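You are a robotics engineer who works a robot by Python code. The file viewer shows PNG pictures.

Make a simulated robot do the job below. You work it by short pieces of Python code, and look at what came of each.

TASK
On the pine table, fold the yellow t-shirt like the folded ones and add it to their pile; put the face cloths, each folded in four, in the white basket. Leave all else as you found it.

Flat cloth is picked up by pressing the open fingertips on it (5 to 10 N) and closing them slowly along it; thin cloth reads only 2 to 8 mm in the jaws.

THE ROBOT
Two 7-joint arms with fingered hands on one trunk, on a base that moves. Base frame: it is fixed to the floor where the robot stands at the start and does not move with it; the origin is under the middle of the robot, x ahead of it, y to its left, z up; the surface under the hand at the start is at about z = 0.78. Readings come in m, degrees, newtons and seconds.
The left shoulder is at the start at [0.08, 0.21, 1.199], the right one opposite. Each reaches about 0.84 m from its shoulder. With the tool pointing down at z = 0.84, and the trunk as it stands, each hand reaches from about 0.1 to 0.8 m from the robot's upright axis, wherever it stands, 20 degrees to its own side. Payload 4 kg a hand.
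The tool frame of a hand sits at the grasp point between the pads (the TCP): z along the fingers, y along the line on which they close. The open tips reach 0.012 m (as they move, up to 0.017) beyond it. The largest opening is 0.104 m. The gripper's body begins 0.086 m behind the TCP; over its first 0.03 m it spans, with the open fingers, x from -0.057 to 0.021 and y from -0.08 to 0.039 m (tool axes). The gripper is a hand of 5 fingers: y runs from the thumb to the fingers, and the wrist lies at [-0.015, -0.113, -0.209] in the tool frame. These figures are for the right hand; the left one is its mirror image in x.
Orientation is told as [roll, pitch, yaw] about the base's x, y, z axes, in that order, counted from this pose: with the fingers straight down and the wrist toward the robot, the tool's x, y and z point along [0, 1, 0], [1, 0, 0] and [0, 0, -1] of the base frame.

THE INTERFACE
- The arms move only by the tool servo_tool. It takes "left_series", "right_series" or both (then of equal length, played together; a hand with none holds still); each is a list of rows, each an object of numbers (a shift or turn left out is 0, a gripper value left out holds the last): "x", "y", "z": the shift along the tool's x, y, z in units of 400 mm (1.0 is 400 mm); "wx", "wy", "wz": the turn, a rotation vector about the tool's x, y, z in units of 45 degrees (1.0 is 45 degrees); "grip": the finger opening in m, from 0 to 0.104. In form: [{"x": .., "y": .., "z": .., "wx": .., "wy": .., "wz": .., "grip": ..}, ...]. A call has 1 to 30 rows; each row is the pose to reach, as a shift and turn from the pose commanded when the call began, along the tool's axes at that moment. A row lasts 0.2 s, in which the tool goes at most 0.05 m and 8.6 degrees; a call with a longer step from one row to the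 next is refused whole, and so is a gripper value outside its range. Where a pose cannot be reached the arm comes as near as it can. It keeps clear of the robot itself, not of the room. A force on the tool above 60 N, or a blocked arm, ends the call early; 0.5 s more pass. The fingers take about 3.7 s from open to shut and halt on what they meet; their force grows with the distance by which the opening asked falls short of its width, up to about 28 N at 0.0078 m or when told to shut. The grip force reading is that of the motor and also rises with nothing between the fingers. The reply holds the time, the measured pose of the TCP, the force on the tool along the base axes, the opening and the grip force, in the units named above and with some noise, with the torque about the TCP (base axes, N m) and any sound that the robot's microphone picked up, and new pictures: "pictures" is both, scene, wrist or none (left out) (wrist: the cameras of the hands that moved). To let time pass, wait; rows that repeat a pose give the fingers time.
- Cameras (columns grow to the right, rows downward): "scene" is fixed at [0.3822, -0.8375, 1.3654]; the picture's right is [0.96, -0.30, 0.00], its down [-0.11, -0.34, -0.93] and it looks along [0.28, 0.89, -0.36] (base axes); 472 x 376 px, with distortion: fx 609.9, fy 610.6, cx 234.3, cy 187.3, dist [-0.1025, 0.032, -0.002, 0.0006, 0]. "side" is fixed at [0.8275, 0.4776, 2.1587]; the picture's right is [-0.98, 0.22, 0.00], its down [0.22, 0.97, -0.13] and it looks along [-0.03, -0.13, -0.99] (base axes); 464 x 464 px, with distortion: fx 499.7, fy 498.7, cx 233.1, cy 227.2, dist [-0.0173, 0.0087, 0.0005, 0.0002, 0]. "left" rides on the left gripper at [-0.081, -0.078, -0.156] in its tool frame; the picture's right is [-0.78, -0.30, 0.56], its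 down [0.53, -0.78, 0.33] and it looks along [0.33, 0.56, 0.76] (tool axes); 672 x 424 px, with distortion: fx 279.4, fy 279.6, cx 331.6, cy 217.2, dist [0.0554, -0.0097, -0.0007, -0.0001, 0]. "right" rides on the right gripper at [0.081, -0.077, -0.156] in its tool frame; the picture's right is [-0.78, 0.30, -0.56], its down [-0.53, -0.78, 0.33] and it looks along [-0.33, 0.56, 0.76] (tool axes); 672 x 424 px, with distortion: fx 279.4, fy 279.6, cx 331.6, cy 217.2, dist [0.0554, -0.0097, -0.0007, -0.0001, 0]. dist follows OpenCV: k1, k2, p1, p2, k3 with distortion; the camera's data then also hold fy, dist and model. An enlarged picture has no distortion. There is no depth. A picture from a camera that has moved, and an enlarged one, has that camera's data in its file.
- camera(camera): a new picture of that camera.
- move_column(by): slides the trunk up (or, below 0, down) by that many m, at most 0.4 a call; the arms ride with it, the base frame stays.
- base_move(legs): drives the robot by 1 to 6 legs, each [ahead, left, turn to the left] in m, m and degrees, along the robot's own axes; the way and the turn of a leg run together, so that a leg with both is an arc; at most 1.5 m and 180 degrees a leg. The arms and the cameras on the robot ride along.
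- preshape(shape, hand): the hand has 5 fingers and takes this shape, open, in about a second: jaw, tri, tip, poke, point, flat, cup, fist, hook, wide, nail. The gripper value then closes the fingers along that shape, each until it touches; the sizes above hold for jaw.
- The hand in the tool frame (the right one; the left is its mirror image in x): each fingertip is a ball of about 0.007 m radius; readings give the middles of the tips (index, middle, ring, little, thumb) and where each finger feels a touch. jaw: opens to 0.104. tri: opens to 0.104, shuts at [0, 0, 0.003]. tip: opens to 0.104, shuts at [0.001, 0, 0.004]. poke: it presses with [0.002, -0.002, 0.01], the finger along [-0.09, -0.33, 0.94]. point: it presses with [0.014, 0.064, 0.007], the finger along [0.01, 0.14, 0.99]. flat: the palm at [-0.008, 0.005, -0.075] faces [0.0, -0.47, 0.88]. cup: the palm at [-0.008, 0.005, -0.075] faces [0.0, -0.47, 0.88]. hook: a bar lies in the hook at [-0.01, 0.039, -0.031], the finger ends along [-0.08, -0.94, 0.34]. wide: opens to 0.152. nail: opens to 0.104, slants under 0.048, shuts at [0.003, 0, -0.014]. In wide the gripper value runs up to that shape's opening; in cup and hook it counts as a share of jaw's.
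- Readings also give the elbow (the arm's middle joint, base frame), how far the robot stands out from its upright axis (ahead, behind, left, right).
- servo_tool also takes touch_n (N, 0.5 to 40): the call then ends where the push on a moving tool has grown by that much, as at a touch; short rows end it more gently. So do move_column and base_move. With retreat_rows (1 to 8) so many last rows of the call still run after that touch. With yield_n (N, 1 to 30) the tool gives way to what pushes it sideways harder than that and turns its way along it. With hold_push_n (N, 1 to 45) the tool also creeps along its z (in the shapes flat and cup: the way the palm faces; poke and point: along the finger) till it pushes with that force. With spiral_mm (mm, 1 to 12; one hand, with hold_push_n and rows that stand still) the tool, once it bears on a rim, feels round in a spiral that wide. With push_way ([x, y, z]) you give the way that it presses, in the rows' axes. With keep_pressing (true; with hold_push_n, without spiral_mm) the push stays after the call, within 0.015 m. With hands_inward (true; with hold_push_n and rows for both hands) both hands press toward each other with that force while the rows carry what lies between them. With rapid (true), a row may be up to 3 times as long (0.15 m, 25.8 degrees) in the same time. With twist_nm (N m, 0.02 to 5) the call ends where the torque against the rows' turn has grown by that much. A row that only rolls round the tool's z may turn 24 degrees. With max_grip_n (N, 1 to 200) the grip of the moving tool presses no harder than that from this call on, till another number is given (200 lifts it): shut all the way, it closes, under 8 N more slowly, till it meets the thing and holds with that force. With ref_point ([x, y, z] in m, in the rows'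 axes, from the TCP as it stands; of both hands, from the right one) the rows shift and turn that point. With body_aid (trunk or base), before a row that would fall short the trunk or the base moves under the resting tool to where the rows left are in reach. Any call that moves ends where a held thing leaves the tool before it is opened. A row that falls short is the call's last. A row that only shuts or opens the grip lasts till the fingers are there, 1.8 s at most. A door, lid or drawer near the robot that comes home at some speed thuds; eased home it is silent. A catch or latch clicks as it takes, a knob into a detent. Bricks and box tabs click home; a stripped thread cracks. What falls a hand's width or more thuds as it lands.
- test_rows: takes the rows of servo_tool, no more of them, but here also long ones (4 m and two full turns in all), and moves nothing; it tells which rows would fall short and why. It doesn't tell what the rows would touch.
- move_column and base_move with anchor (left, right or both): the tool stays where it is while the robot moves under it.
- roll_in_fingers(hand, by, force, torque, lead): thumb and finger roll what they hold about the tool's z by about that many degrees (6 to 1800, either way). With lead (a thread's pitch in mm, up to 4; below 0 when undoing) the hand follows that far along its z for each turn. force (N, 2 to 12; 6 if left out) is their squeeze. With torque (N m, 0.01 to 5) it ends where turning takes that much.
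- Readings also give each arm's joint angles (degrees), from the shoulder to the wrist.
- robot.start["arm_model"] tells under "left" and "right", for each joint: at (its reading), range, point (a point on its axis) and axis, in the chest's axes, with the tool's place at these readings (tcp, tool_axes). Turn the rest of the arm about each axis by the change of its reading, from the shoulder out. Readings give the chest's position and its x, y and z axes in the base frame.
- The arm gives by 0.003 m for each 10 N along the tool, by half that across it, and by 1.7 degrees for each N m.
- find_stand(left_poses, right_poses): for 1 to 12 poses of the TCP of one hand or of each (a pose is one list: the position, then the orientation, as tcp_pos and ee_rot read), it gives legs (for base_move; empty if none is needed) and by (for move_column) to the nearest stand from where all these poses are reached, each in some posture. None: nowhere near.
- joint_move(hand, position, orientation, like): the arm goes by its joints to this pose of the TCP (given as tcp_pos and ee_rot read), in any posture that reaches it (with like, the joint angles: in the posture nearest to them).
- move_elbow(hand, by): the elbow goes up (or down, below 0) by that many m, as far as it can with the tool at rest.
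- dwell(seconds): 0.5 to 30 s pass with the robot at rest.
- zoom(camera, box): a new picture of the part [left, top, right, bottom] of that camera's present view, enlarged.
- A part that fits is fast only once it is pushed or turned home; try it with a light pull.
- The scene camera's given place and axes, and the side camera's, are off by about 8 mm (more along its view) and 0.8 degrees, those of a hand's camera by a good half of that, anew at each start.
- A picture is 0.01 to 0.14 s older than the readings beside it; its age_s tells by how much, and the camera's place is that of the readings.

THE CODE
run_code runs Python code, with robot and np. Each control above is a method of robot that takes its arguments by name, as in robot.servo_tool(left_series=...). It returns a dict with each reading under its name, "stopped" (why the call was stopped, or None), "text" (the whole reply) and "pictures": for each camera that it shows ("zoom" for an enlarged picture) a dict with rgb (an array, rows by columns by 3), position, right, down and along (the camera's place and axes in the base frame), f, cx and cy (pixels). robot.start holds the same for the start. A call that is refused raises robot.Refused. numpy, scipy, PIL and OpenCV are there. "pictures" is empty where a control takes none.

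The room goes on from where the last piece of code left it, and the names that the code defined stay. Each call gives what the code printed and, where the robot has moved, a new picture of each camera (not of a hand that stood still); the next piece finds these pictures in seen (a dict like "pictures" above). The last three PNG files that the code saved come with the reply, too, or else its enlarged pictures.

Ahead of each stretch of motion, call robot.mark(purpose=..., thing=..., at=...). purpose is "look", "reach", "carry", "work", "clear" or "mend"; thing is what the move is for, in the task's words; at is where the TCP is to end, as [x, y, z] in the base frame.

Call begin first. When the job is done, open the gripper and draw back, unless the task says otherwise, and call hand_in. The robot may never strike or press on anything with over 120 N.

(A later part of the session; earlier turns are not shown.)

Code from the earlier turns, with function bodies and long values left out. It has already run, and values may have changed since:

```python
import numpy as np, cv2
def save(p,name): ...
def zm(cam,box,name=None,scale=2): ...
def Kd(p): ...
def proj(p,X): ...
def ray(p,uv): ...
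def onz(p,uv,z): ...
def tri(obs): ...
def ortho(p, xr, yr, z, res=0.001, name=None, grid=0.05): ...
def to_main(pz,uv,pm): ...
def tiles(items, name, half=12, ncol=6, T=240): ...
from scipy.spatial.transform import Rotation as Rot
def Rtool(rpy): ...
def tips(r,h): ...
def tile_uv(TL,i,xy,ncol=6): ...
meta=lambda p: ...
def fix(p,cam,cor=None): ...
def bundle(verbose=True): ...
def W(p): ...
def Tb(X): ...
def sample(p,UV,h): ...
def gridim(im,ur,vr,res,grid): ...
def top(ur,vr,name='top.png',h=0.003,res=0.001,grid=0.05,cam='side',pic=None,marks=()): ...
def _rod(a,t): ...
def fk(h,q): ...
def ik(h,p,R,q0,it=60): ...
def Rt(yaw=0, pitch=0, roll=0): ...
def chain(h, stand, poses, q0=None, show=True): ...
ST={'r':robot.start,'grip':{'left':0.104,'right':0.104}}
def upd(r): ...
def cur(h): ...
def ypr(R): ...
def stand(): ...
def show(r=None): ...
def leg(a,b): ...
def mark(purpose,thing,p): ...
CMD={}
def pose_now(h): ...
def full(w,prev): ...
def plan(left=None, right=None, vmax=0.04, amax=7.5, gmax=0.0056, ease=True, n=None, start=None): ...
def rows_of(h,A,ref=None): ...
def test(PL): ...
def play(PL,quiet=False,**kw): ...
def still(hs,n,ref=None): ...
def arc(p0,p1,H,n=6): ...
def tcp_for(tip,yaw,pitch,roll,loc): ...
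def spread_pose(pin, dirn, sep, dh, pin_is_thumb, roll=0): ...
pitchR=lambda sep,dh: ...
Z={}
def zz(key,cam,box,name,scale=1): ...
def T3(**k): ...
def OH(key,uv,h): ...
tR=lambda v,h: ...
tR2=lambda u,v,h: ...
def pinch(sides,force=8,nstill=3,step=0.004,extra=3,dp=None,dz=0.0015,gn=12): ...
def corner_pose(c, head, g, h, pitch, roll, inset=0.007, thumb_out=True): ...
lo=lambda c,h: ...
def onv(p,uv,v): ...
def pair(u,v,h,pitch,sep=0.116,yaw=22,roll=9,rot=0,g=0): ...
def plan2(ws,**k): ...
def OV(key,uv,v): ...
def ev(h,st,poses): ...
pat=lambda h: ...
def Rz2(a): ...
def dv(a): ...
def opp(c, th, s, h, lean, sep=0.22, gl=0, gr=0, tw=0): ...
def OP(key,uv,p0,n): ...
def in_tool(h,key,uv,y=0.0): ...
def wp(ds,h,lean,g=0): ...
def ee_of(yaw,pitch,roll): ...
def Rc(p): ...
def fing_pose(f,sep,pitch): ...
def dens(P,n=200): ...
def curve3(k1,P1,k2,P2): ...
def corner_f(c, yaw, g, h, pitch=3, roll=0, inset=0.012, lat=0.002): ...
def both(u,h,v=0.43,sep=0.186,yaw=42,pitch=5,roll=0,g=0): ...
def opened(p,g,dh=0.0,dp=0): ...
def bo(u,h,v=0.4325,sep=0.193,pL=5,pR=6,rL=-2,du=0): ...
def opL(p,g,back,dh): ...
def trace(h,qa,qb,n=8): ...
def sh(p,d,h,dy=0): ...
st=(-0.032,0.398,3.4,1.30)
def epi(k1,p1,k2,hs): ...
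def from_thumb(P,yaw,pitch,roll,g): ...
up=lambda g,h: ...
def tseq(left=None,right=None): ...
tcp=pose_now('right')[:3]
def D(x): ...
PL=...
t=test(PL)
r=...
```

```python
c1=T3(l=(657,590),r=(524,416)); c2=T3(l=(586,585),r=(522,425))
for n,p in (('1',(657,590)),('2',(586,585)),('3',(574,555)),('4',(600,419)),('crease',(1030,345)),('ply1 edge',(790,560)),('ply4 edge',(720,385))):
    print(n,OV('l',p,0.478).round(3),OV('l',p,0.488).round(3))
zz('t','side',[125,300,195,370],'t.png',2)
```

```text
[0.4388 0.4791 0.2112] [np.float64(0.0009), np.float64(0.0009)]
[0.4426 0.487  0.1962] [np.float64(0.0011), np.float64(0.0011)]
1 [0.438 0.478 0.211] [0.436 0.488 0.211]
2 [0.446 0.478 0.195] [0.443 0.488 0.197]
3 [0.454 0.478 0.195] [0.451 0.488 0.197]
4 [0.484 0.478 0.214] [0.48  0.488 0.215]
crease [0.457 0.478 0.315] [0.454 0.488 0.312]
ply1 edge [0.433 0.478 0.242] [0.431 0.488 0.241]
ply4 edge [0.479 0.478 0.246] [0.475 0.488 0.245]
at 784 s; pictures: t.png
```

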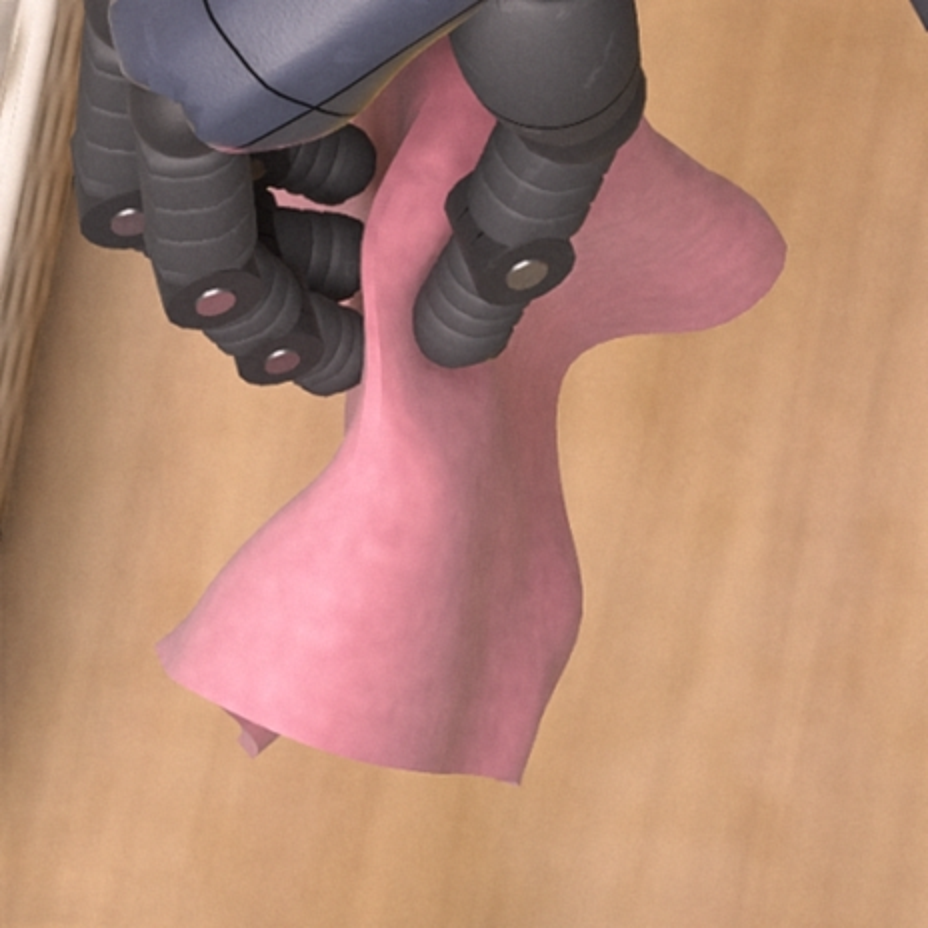

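```python
c4=T3(l=(600,419),t=(250,753))
if abs(c4[0]-0.485)<0.008 and abs(c4[1]-0.474)<0.014:
    vv=min(c4[1],0.479)-0.018
    PL=plan(left=[(0.459,0.505,0.21,-3,0,-110,0.076),(0.459,vv,0.229,-3,0,-111,0.076)],vmax=0.02)
    t=test(PL)
    if 'every row' in t['text']:
        r=play(PL)
        zz('l','left',[240,130,520,370],'l.png',2); zz('r','right',[180,150,400,424],'r.png',1)
```

```text
[0.4836 0.4774 0.2142] [np.float64(0.0001), np.float64(0.0001)]
rows 7 | every row is in reach
left fingertips at the last pose, as now bent (base frame): [[1.062, 0.557, 1.017], [1.059, 0.551, 1.001], [1.058, 0.549, 0.983], [1.062, 0.553, 0.965], [0.989, 0.59, 1.01]]
stopped: None | t 785.7
left uvh [0.4594 0.4597 0.2292] ypr [-3.000e+00  1.000e-01 -1.111e+02] F [ 4.1 -2.2 -1.1] gap 0.0778 gf 0.0 q [49.8, 17.7, -65.8, 60.3, 142.0, -61.3, -23.9] elb [0.07 0.69 0.23]
right uvh [0.4596 0.3881 0.3   ] ypr [22.  10.  35.2] F [0.7 0.7 2.2] gap 0.0098 gf 12.3 q [42.9, 35.3, -56.9, 105.9, 55.7, -67.9, 21.1] elb [0.17 0.07 0.27]
  > left joints allow a turn about the tool's z of: [50.0, -140.0]
stand [-0.032  0.398  3.4    1.3  ]
at 786 s; pictures: scene, left, side, l.png, r.png
```

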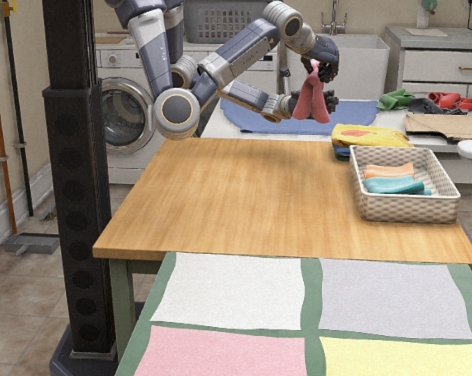

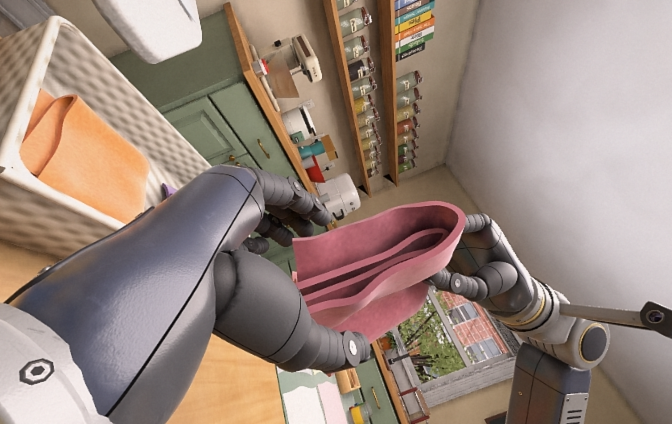

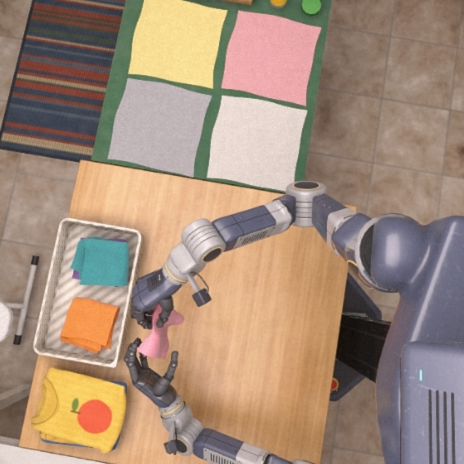

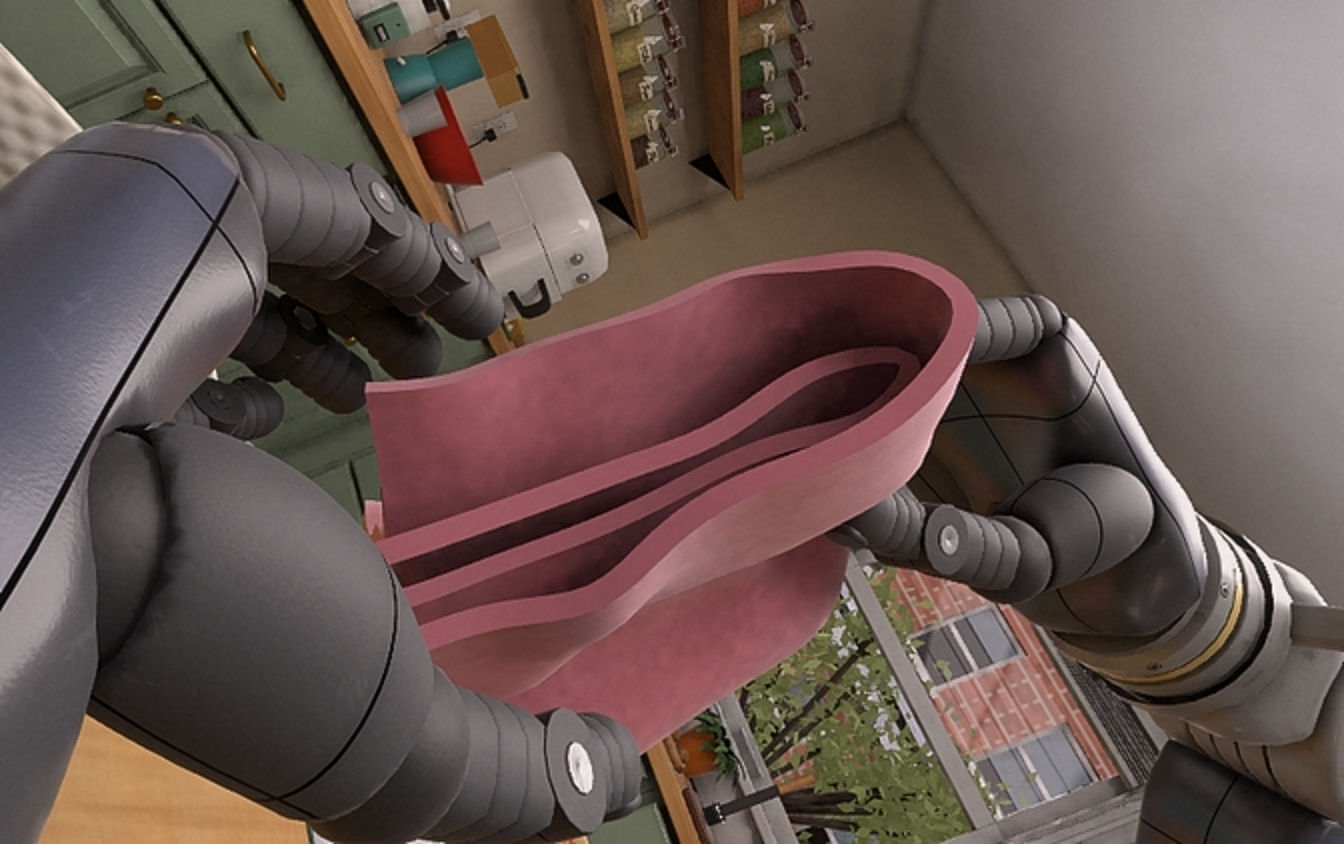

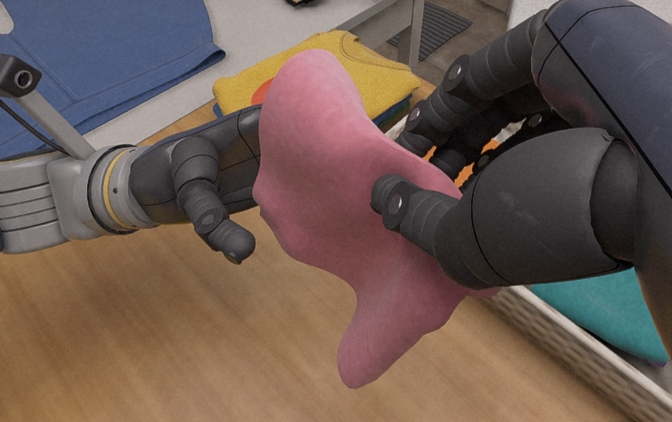

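```python
p=pose_now('left'); A=p.copy(); A[0]-=0.005; A[6]=0.0
PL=plan(left=[tuple(A)],ease=False); PL['left']=np.vstack([PL['left'],PL['left'][-1:],PL['left'][-1:]])
mark('work','pink face cloth',(0.46,0.47,0.30))
r=play(PL,max_grip_n=12); print(r['left_fingertips'])
zz('l','left',[240,130,520,370],'l.png',2); zz('r','right',[180,150,400,424],'r.png',1)
```

```text
stopped: None | t 790.9
left uvh [0.4544 0.4598 0.2299] ypr [-3.000e+00  1.000e-01 -1.111e+02] F [ 4.8 -1.4 -0.8] gap 0.0155 gf 12.0 q [51.9, 16.5, -66.5, 61.6, 140.2, -61.5, -23.1] elb [0.06 0.68 0.23]
right uvh [0.4596 0.3882 0.3   ] ypr [22.  10.  35.2] F [0.7 0.6 2. ] gap 0.0098 gf 12.2 q [42.9, 35.3, -56.9, 105.9, 55.7, -67.9, 21.1] elb [0.17 0.07 0.27]
  > left_mean force: [3.86, -3.14, -0.71]
  > right_mean force: [0.85, 0.4, 1.98]
  > left joints allow a turn about the tool's z of: [50.0, -140.0]
stand [-0.032  0.398  3.4    1.3  ]
[[-0.0069, 0.0144, 0.004], [0.0115, 0.015, 0.0028], [0.0278, 0.0116, -0.0003], [0.0435, 0.0139, -0.0122], [-0.0011, -0.0079, 0.001]]
at 791 s; pictures: scene, left, side, l.png, r.png
```

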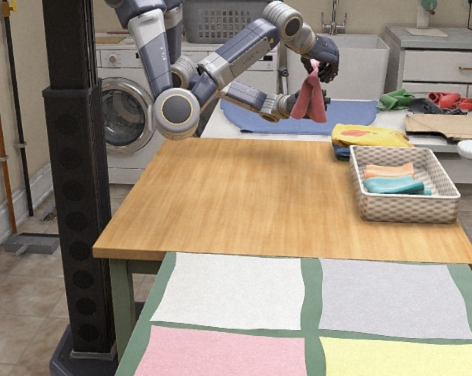

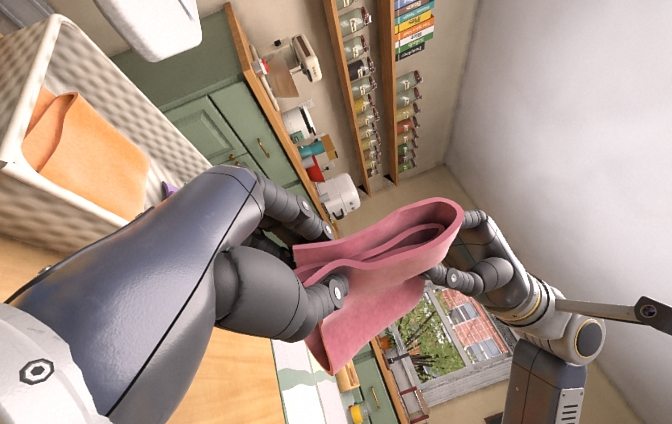

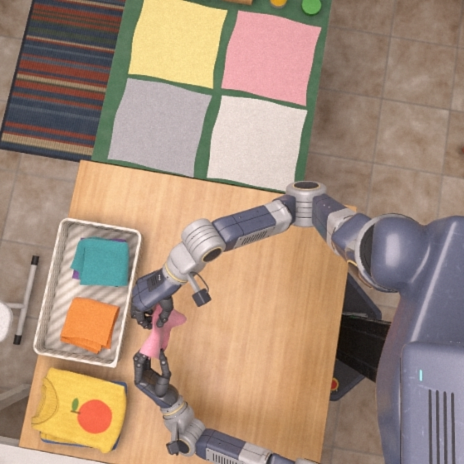

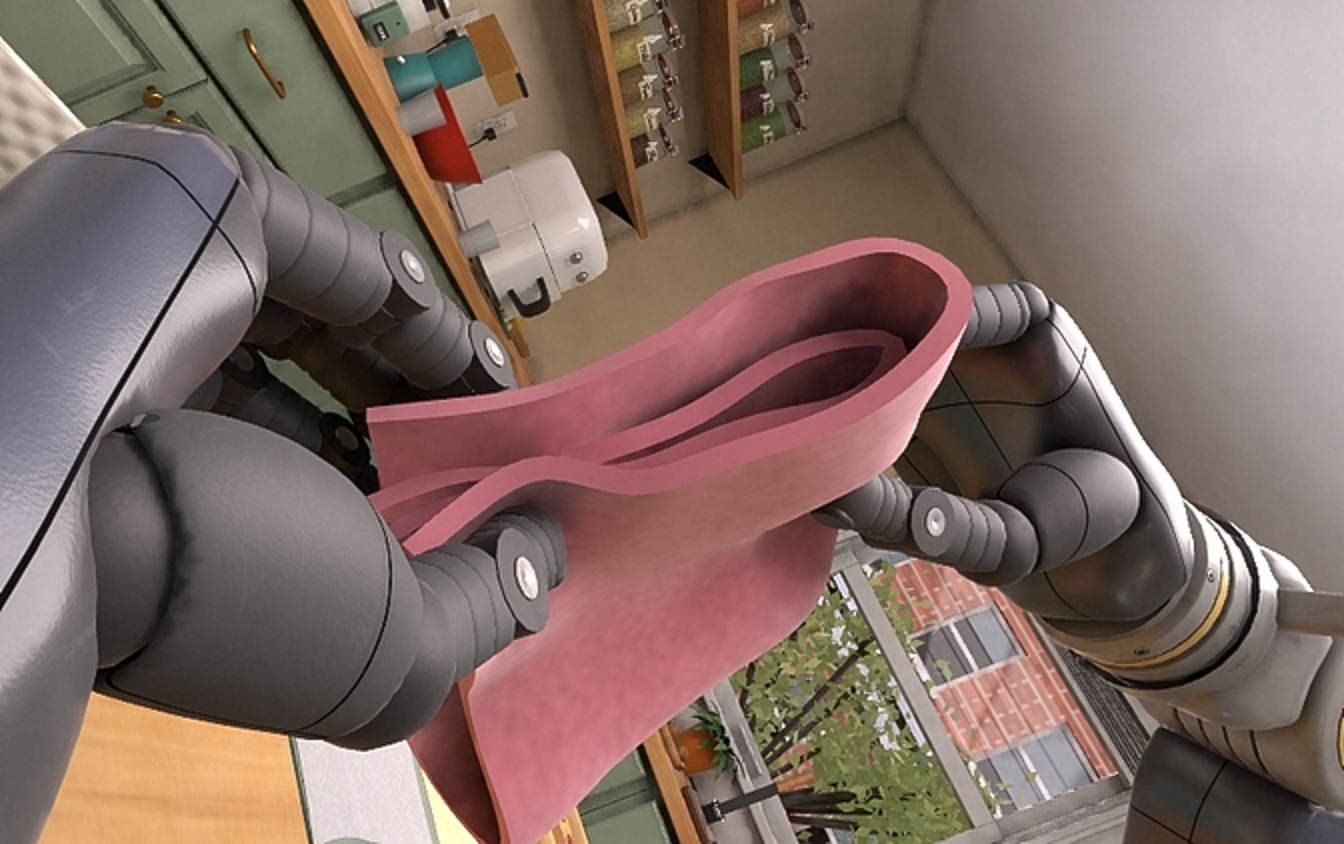

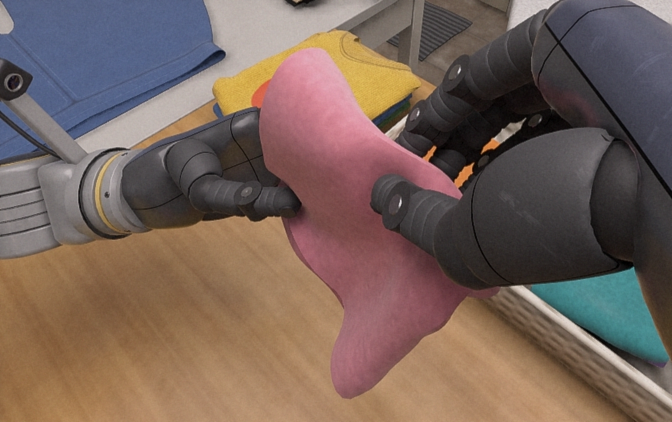

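```python
pl,pr=pose_now('left'),pose_now('right'); piv=np.array([0.457,0.425,0.265])
def rig(p,a,shift):
    Q=Rot.from_euler('x',a,degrees=True).as_matrix(); x=Q@(p[:3]-piv)+piv+shift; return tuple(x)+tuple(ypr(Q@Rt(*p[3:6])))+(0.0,)
ws=[(rig(pl,a,np.array([0,0,0.0])*a/58),rig(pr,a,np.array([0,0,0.0])*a/58)) for a in (15,30,45,58)]
print(np.round(ws[-1],3))
PL=plan2(ws,vmax=0.025,amax=5)
t=test(PL)
if 'every row' in t['text']:
    r=play(PL)
    zz('l','left',[240,130,520,400],'l.png',1); zz('s','scene',[275,60,355,160],'s.png',1)
```

```text
[[  0.454   0.473   0.276  -1.676  -2.491 -53.139   0.   ]
 [  0.46    0.376   0.252   3.024  23.883  94.509   0.   ]]
rows 14 | every row is in reach
left fingertips at the last pose, as now bent (base frame): [[1.037, 0.578, 1.056], [1.042, 0.587, 1.044], [1.043, 0.601, 1.032], [1.052, 0.617, 1.028], [1.018, 0.592, 1.056]]
right fingertips at the last pose, as now bent (base frame): [[1.005, 0.498, 1.043], [1.009, 0.497, 1.027], [1.012, 0.494, 1.011], [1.017, 0.481, 0.996], [0.987, 0.502, 1.036]]
stopped: None | t 794.8
left uvh [0.4539 0.4738 0.2753] ypr [ -1.7  -2.3 -53.3] F [1.  0.1 1.1] gap 0.013 gf 11.7 q [62.2, 52.4, -89.1, 103.3, 72.7, -41.2, 45.4] elb [0.11 0.83 0.34]
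right uvh [0.4599 0.3763 0.2518] ypr [ 2.9 24.1 94.3] F [ 0.4 -0.   2.2] gap 0.0098 gf 12.3 q [44.0, 10.7, -44.6, 70.0, 124.2, -64.4, -40.8] elb [0.08 0.15 0.22]
  > left joints allow a turn about the tool's z of: [180.0, -170.0]
  > right joints allow a turn about the tool's z of: [180.0, -70.0]
stand [-0.032  0.398  3.4    1.3  ]
at 795 s; pictures: scene, right, left, side, l.png, s.png
```

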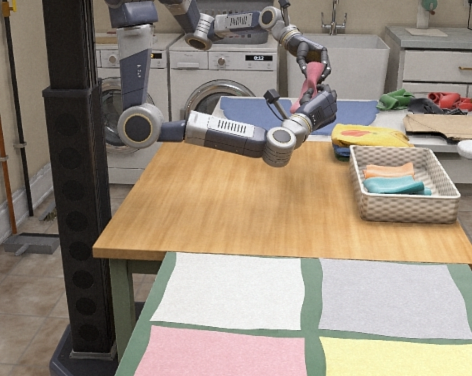

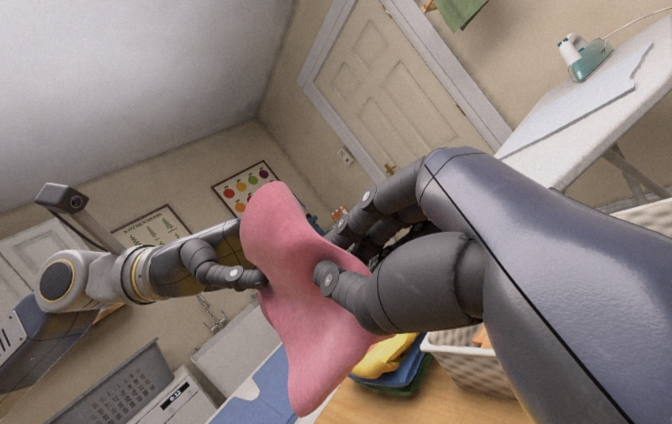

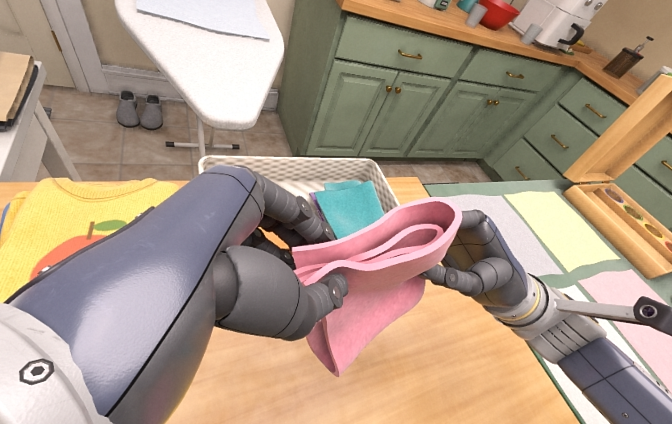

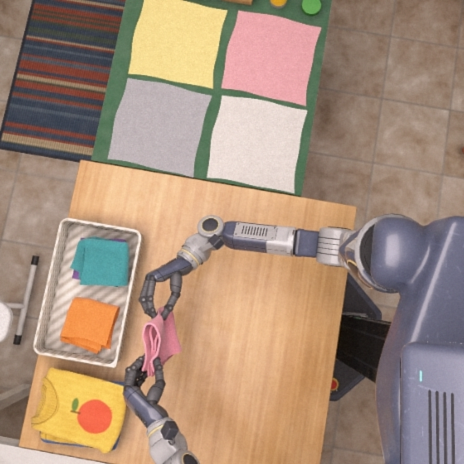

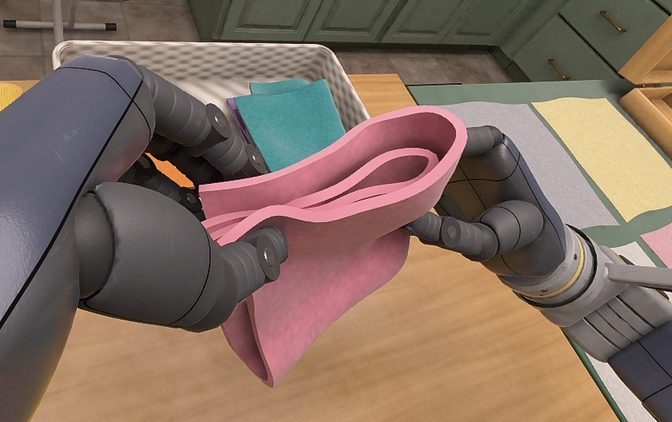

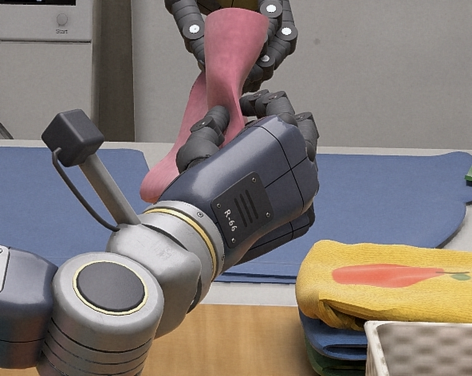

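```python
pl,pr=pose_now('left'),pose_now('right')
ws=[((pl[0],pl[1],pl[2],None,None,-52,0),(pr[0],pr[1]-0.002,pr[2],None,None,None,0.03)),
    ((pl[0],pl[1]+0.006,pl[2]+0.004,-3,0,-40,0),(pr[0]-0.002,pr[1]-0.035,pr[2]-0.002,4,22,88,0.042)),
    ((0.47,0.48,0.285,-12,4,0,0),(0.43,0.24,0.24,10,12,50,0.042)),
    ((0.50,0.475,0.28,-20,8,6,0),(0.38,0.17,0.22,18,6,20,0.042))]
PL=plan2(ws,vmax=0.03,amax=6)
t=test(PL)
if 'every row' in t['text']:
    mark('carry','pink face cloth',(0.635,0.495,0.08)); r=play(PL)
    zz('l','left',[240,160,520,420],'l.png',2); zz('s','scene',[290,55,370,160],'s.png',2)
    pm=fix(robot.camera(camera='right')['pictures']['right'],'right'); c=proj(pm,W(np.array([[0.50,0.47,0.22]])))[0]; print(c)
```

```text
rows 23 | every row is in reach
left fingertips at the last pose, as now bent (base frame): [[1.077, 0.559, 1.057], [1.088, 0.571, 1.059], [1.096, 0.587, 1.063], [1.104, 0.598, 1.078], [1.064, 0.578, 1.058]]
right fingertips at the last pose, as now bent (base frame): [[0.856, 0.343, 1.0], [0.852, 0.327, 0.995], [0.849, 0.312, 0.992], [0.849, 0.292, 0.998], [0.836, 0.345, 1.0]]
stopped: None | t 800.6
left uvh [0.5006 0.4743 0.2793] ypr [-20.    7.8   6.1] F [ 2.4  0.7 -1.2] gap 0.0122 gf 12.0 q [32.6, 80.3, -92.2, 102.3, 40.9, -65.0, 54.0] elb [0.26 0.8  0.47]
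right uvh [0.3802 0.1698 0.2203] ypr [18.1  5.8 20. ] F [ 3.1 -0.4  1.4] gap 0.0397 gf 0.0 q [76.6, 10.9, -44.4, 115.0, 50.6, -96.0, -22.2] elb [0.06 0.15 0.22]
  > left joints allow a turn about the tool's z of: [190.0, -140.0]
  > right joints allow a turn about the tool's z of: [70.0, -180.0]
stand [-0.032  0.398  3.4    1.299]
[166.93162515   4.76439756]
at 801 s; pictures: scene, right, left, side, l.png, s.png
```

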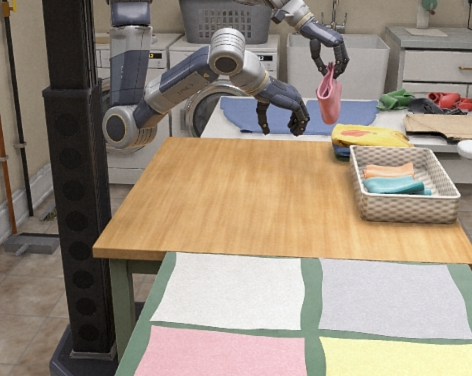

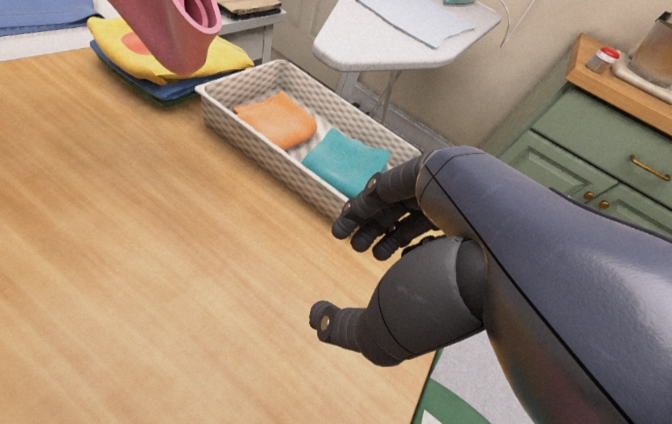

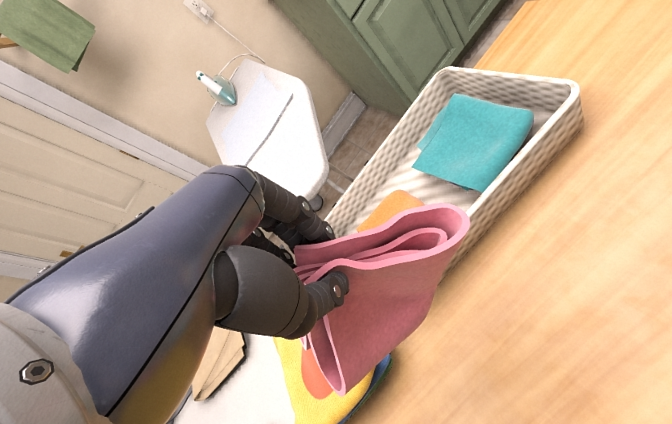

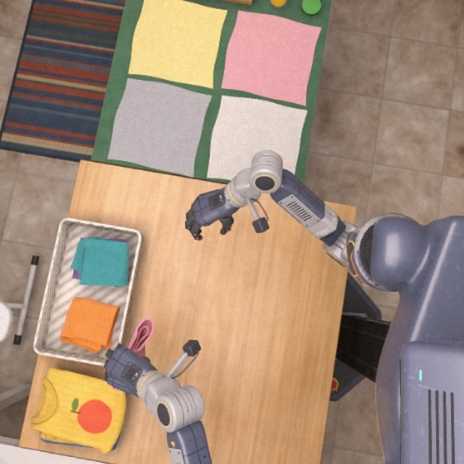

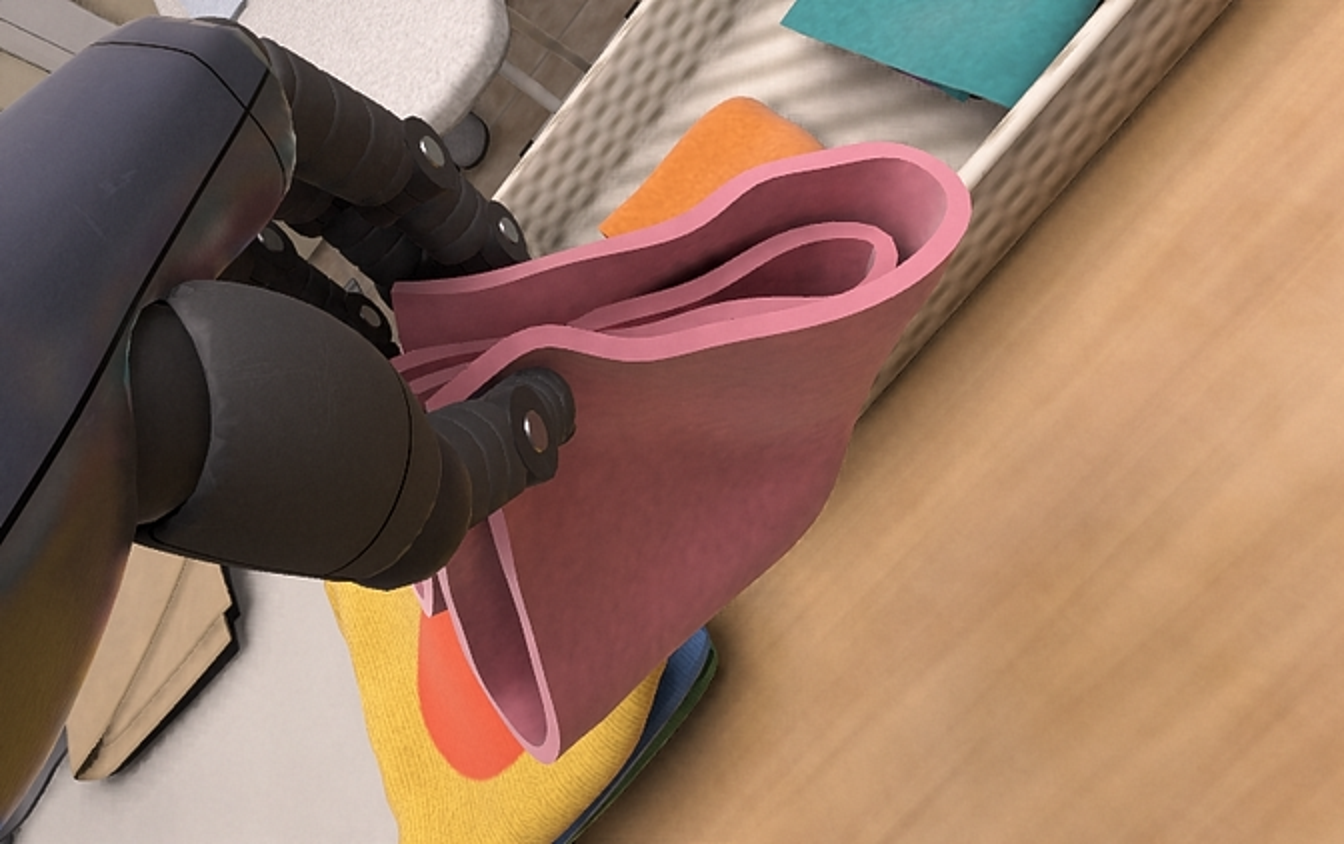

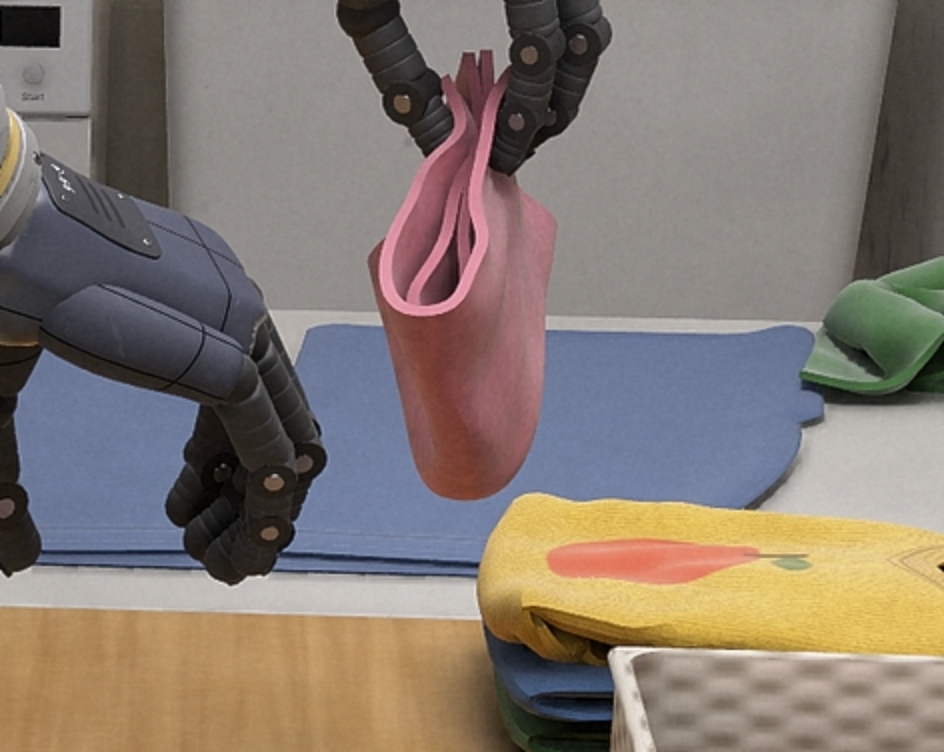

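```python
zz('r','right',[100,0,260,100],'r.png',1)
tcp=pose_now('left')[:3]
print('crease open end'); P1=T3(s=(415,313),l=(962,185)); D(P1)
print('spine end thumb'); P2=T3(s=(371,255),l=(548,762)); D(P2)
print('spine end finger'); P3=T3(s=(556,225),l=(428,614)); D(P3)
Z['R']=(fix(seen['right'],'right'),1)
print('tip'); P4=T3(s=(465,498),R=(185,73)); D(P4)
print('corner ply4'); D(T3(s=(505,72),l=(393,285)))
```

```text
crease open end
[0.4799 0.3904 0.2355] [np.float64(0.0014), np.float64(0.0014)]
   d 0.097 rel [-0.021 -0.084 -0.044]
spine end thumb
[0.4713 0.5474 0.2211] [np.float64(0.0006), np.float64(0.0006)]
   d 0.098 rel [-0.029  0.073 -0.058]
spine end finger
[0.5342 0.565  0.2239] [np.float64(0.0106), np.float64(0.0106)]
   d 0.111 rel [ 0.034  0.091 -0.055]
tip
[0.5076 0.4677 0.1491] [np.float64(0.0002), np.float64(0.0002)]
   d 0.131 rel [ 0.007 -0.007 -0.13 ]
corner ply4
[0.5131 0.4713 0.3061] [np.float64(0.0009), np.float64(0.0009)]
   d 0.03 rel [ 0.012 -0.003  0.027]
at 801 s; pictures: r.png
```

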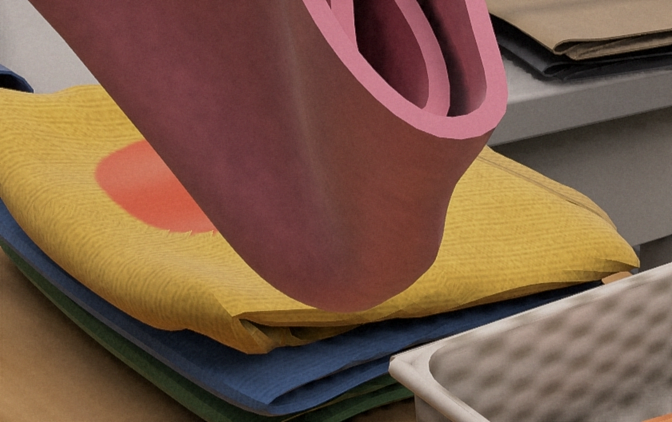

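```python
A=[(0.585,0.47,0.255,-38,25,3,0),(0.668,0.455,0.20,-55,42,0,0)]
tail=[(0.668,0.457,0.15,-56,44,0,0),(0.638,0.49,0.088,-58,34,0,0),(0.61,0.53,0.11,-58,24,0,0.04),(0.52,0.58,0.18,-50,10,0,0.04)]
t0=test(plan(left=A+tail,vmax=0.02,amax=4))
PL=plan(left=A,vmax=0.02,amax=4); t=test(PL)
if 'every row' in t['text'] and 'every row' in t0['text']:
    r=play(PL)
    zz('l','left',[240,160,520,420],'l.png',1); zz('s','scene',[350,95,450,205],'s.png',2)
    pm=fix(robot.camera(camera='right')['pictures']['right'],'right'); c=proj(pm,W(np.array([[0.69,0.43,0.11]])))[0]; print(c)
    zz('r','right',[int(c[0]-85),max(0,int(c[1]-65)),int(c[0]+85),int(c[1]+65)],'r.png',2)
```

```text
rows 36 | left hand would fall short: row 15, 16, 17 (row 15: joint 4 at its end (1 is at the shoulder); short by 0.02 m and 2.0 degrees; another posture of the arm reaches the last pose; with body_aid the robot looks for a place from which the rows are in reach)
left fingertips at the last pose, as now bent (base frame): [[1.127, 0.647, 0.959], [1.142, 0.652, 0.959], [1.157, 0.664, 0.962], [1.171, 0.668, 0.974], [1.124, 0.67, 0.957]]
rows 15 | every row is in reach
left fingertips at the last pose, as now bent (base frame): [[1.215, 0.477, 0.988], [1.23, 0.481, 0.988], [1.246, 0.492, 0.987], [1.259, 0.501, 0.997], [1.214, 0.496, 0.974]]
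at 801 s; pictures: scene, side
```

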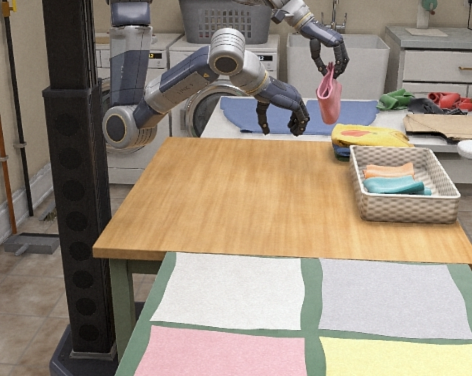

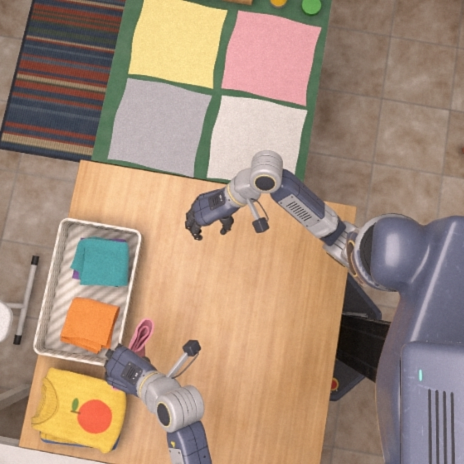

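```python
r=upd(robot.move_column(by=-0.07,anchor='left')); CMD.pop('left',None); CMD.pop('right',None); show(r)
st=(st[0],st[1],st[2],1.23)
t0=test(plan(left=A+tail,vmax=0.02,amax=4))
PL=plan(left=A,vmax=0.02,amax=4); t=test(PL)
if 'every row' in t['text'] and 'every row' in t0['text']:
    r=play(PL)
    zz('l','left',[240,160,520,420],'l.png',1); zz('s','scene',[350,95,450,205],'s.png',2)
    pm=fix(robot.camera(camera='right')['pictures']['right'],'right'); c=proj(pm,W(np.array([[0.69,0.43,0.11]])))[0]; print(c)
    zz('r','right',[int(c[0]-85),max(0,int(c[1]-65)),int(c[0]+85),int(c[1]+65)],'r.png',2)
```

```text
stopped: None | t 802.8
left uvh [0.5001 0.4748 0.2802] ypr [-20.    7.8   6.1] F [ 0.7 -0.1  2.2] gap 0.0122 gf 12.0 q [32.1, 88.7, -84.0, 103.0, 52.2, -70.4, 50.7] elb [0.27 0.8  0.44]
right uvh [0.3796 0.1704 0.1509] ypr [18.1  5.8 20. ] F [ 2.5 -0.   3.2] gap 0.0397 gf 0.1 q [79.3, 11.2, -47.5, 115.1, 50.9, -95.4, -21.9] elb [0.05 0.14 0.15]
stand [-0.032  0.398  3.4    1.23 ]
rows 36 | every row is in reach
left fingertips at the last pose, as now bent (base frame): [[1.127, 0.646, 0.958], [1.142, 0.651, 0.958], [1.157, 0.663, 0.961], [1.172, 0.668, 0.973], [1.124, 0.669, 0.956]]
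rows 15 | every row is in reach
left fingertips at the last pose, as now bent (base frame): [[1.215, 0.476, 0.987], [1.23, 0.48, 0.987], [1.246, 0.491, 0.986], [1.26, 0.501, 0.996], [1.215, 0.495, 0.973]]
stopped: None | t 806.7
left uvh [0.6686 0.4551 0.1993] ypr [-54.7  42.2  -0.2] F [ 1.7 -1.  -0.3] gap 0.011 gf 11.7 q [19.7, 58.4, -56.2, 43.2, 123.0, -43.3, -83.4] elb [0.26 0.72 0.28]
right uvh [0.3798 0.1704 0.1501] ypr [18.1  5.8 20.1] F [ 1.9 -0.2  2.6] gap 0.0397 gf 0.0 q [79.3, 11.2, -47.4, 115.1, 51.0, -95.5, -21.9] elb [0.05 0.14 0.15]
  > left joints allow a turn about the tool's z of: [30.0, -20.0]
stand [-0.032  0.398  3.4    1.229]
[304.15817288  36.76981684]
at 807 s; pictures: scene, right, left, side, l.png, s.png, r.png
```

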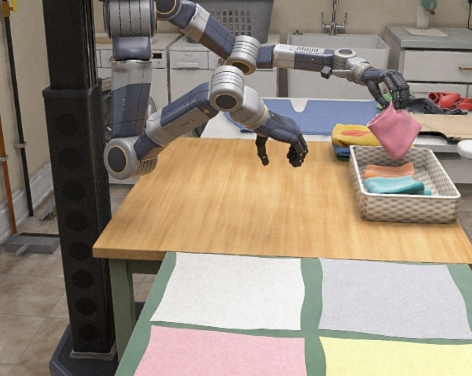

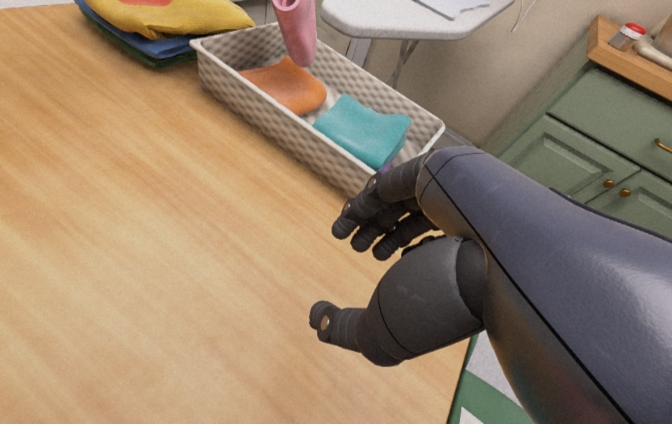

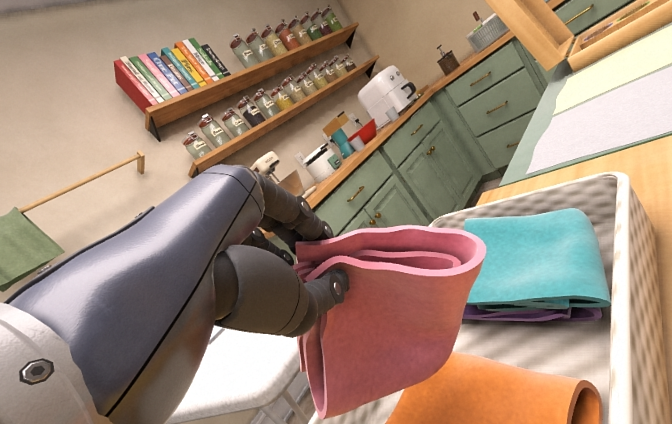

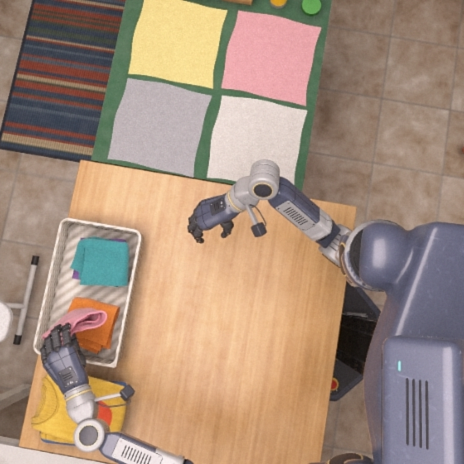

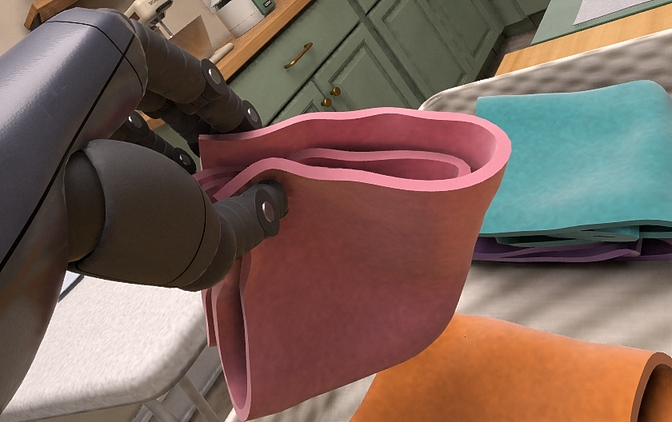

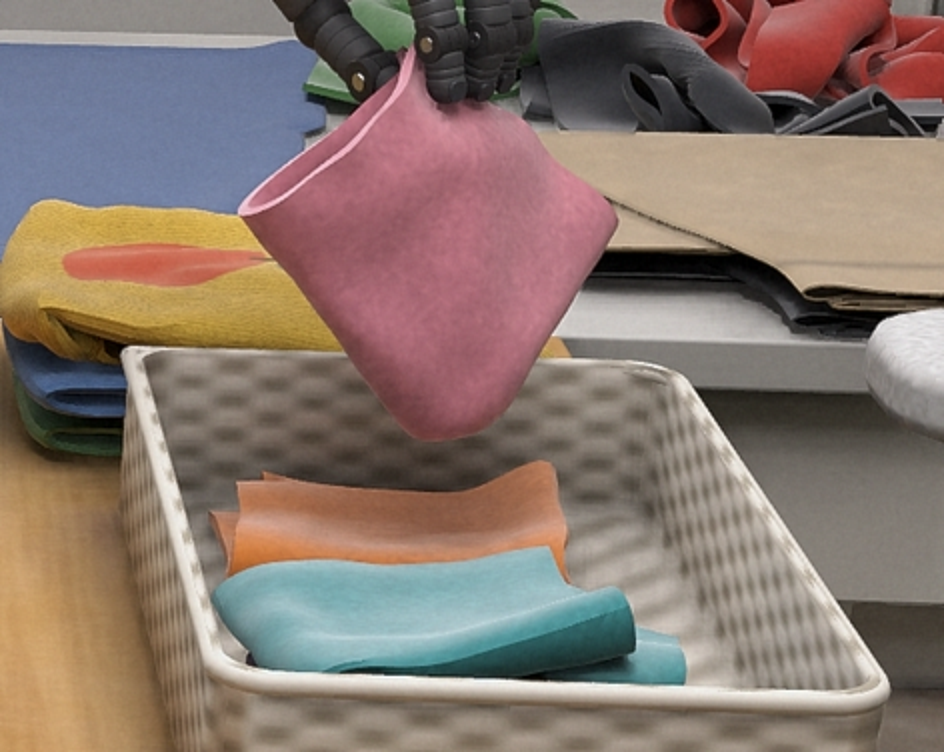

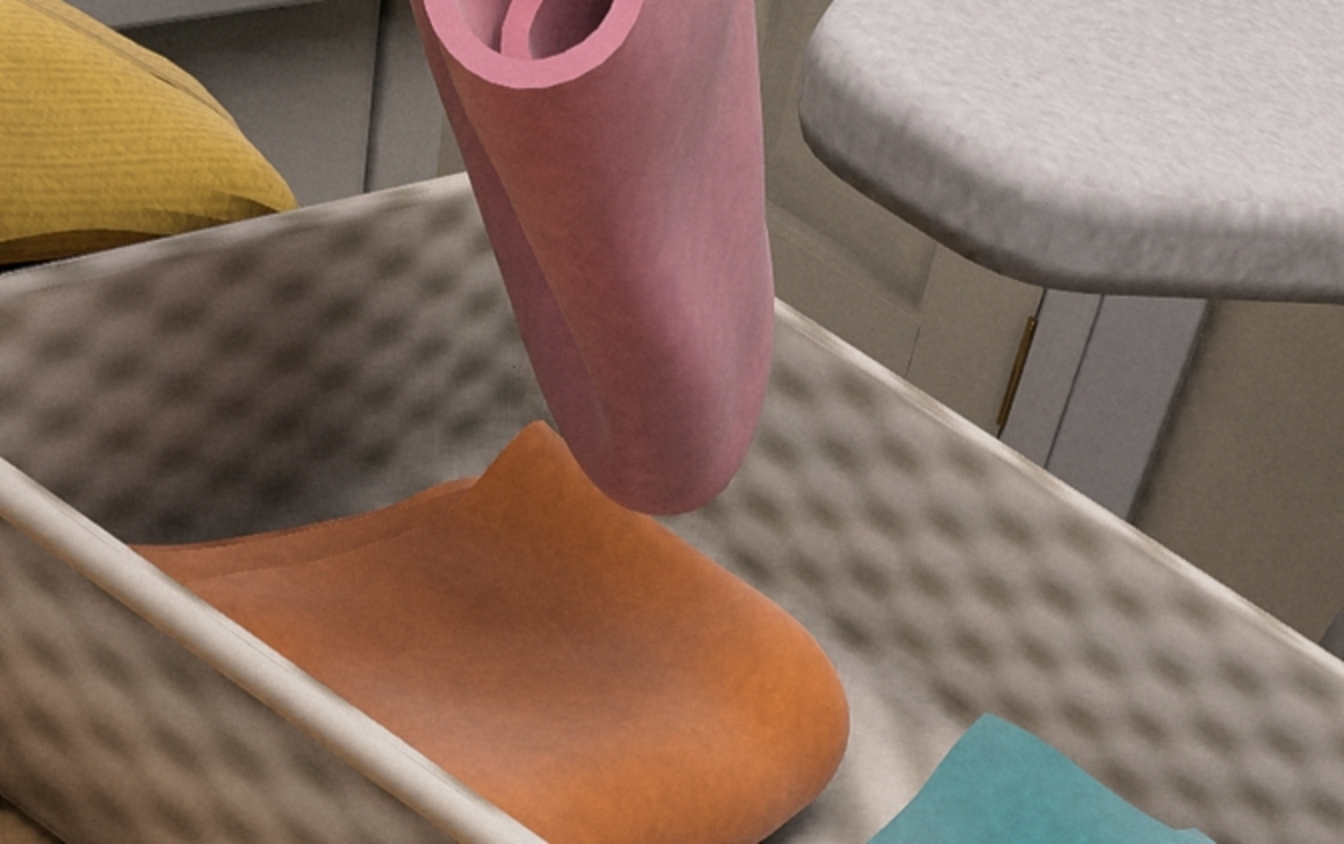

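```python
tcp=pose_now('left')[:3]
print('tip'); P4=T3(s=(440,440),r=(672,514)); D(P4)
print('crease end'); P1=T3(s=(243,213),r=(525,86),l=(508,160)); D(P1)
print('spine end'); D(T3(s=(618,225),l=(210,345))); D(OV('l',(243,420),0.50))
print('orange far-left top'); T3(s=(548,462),r=(540,421))
print('orange far-right'); 
for h in (0.02,0.03,0.04): print(OH('r',(845,690),h).round(3),OH('l',(462,314),h).round(3))
```

```text
tip
[0.6799 0.4131 0.0761] [np.float64(0.0007), np.float64(0.0007)]
   d 0.131 rel [ 0.011 -0.042 -0.123]
crease end
[0.5994 0.4066 0.1634] [np.float64(0.0021), np.float64(0.0035), np.float64(0.0038)]
   d 0.092 rel [-0.069 -0.049 -0.036]
spine end
[0.7517 0.4933 0.1356] [np.float64(0.0054), np.float64(0.0054)]
   d 0.111 rel [ 0.083  0.038 -0.064]
   d 0.197 rel [ 0.128  0.045 -0.143]
orange far-left top
[0.7372 0.4893 0.0433] [np.float64(0.0), np.float64(0.0)]
orange far-right
[0.753 0.402 0.02 ] [0.708 0.38  0.02 ]
[0.737 0.393 0.03 ] [0.7   0.386 0.03 ]
[0.72  0.385 0.04 ] [0.692 0.393 0.04 ]
at 807 s; pictures: none, as the robot has not moved
```

```python
A=[(0.698,0.441,0.182,-45,44,0,0),(0.703,0.438,0.160,-42,45,0,0),(0.685,0.450,0.138,-42,45,0,0),(0.660,0.470,0.112,-42,42,0,0),(0.640,0.487,0.090,-42,37,0,0)]
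PL=plan(left=A,vmax=0.011,amax=3); t=test(PL)
if 'every row' in t['text']:
    r=play(PL)
    zz('l','left',[240,130,540,420],'l.png',1); zz('s','scene',[350,115,450,205],'s.png',2)
    zz('r','right',[200,20,360,140],'r.png',2)
```

```text
rows 18 | every row is in reach
left fingertips at the last pose, as now bent (base frame): [[1.205, 0.517, 0.876], [1.219, 0.523, 0.877], [1.232, 0.537, 0.876], [1.243, 0.55, 0.886], [1.199, 0.535, 0.866]]
stopped: None | t 810.7
left uvh [0.6395 0.4881 0.0903] ypr [-42.3  37.    0.3] F [ 1.3 -1.9  0.7] gap 0.0109 gf 11.4 q [27.6, 44.9, -62.8, 51.7, 115.8, -27.3, -82.9] elb [0.2  0.73 0.23]
right uvh [0.3797 0.1704 0.1501] ypr [18.1  5.8 20. ] F [ 1.3 -0.   1.9] gap 0.0397 gf 0.0 q [79.3, 11.1, -47.5, 115.0, 50.9, -95.4, -22.0] elb [0.05 0.14 0.15]
  > left joints allow a turn about the tool's z of: [60.0, -10.0]
stand [-0.032  0.398  3.4    1.23 ]
at 811 s; pictures: scene, left, side, l.png, s.png, r.png
```

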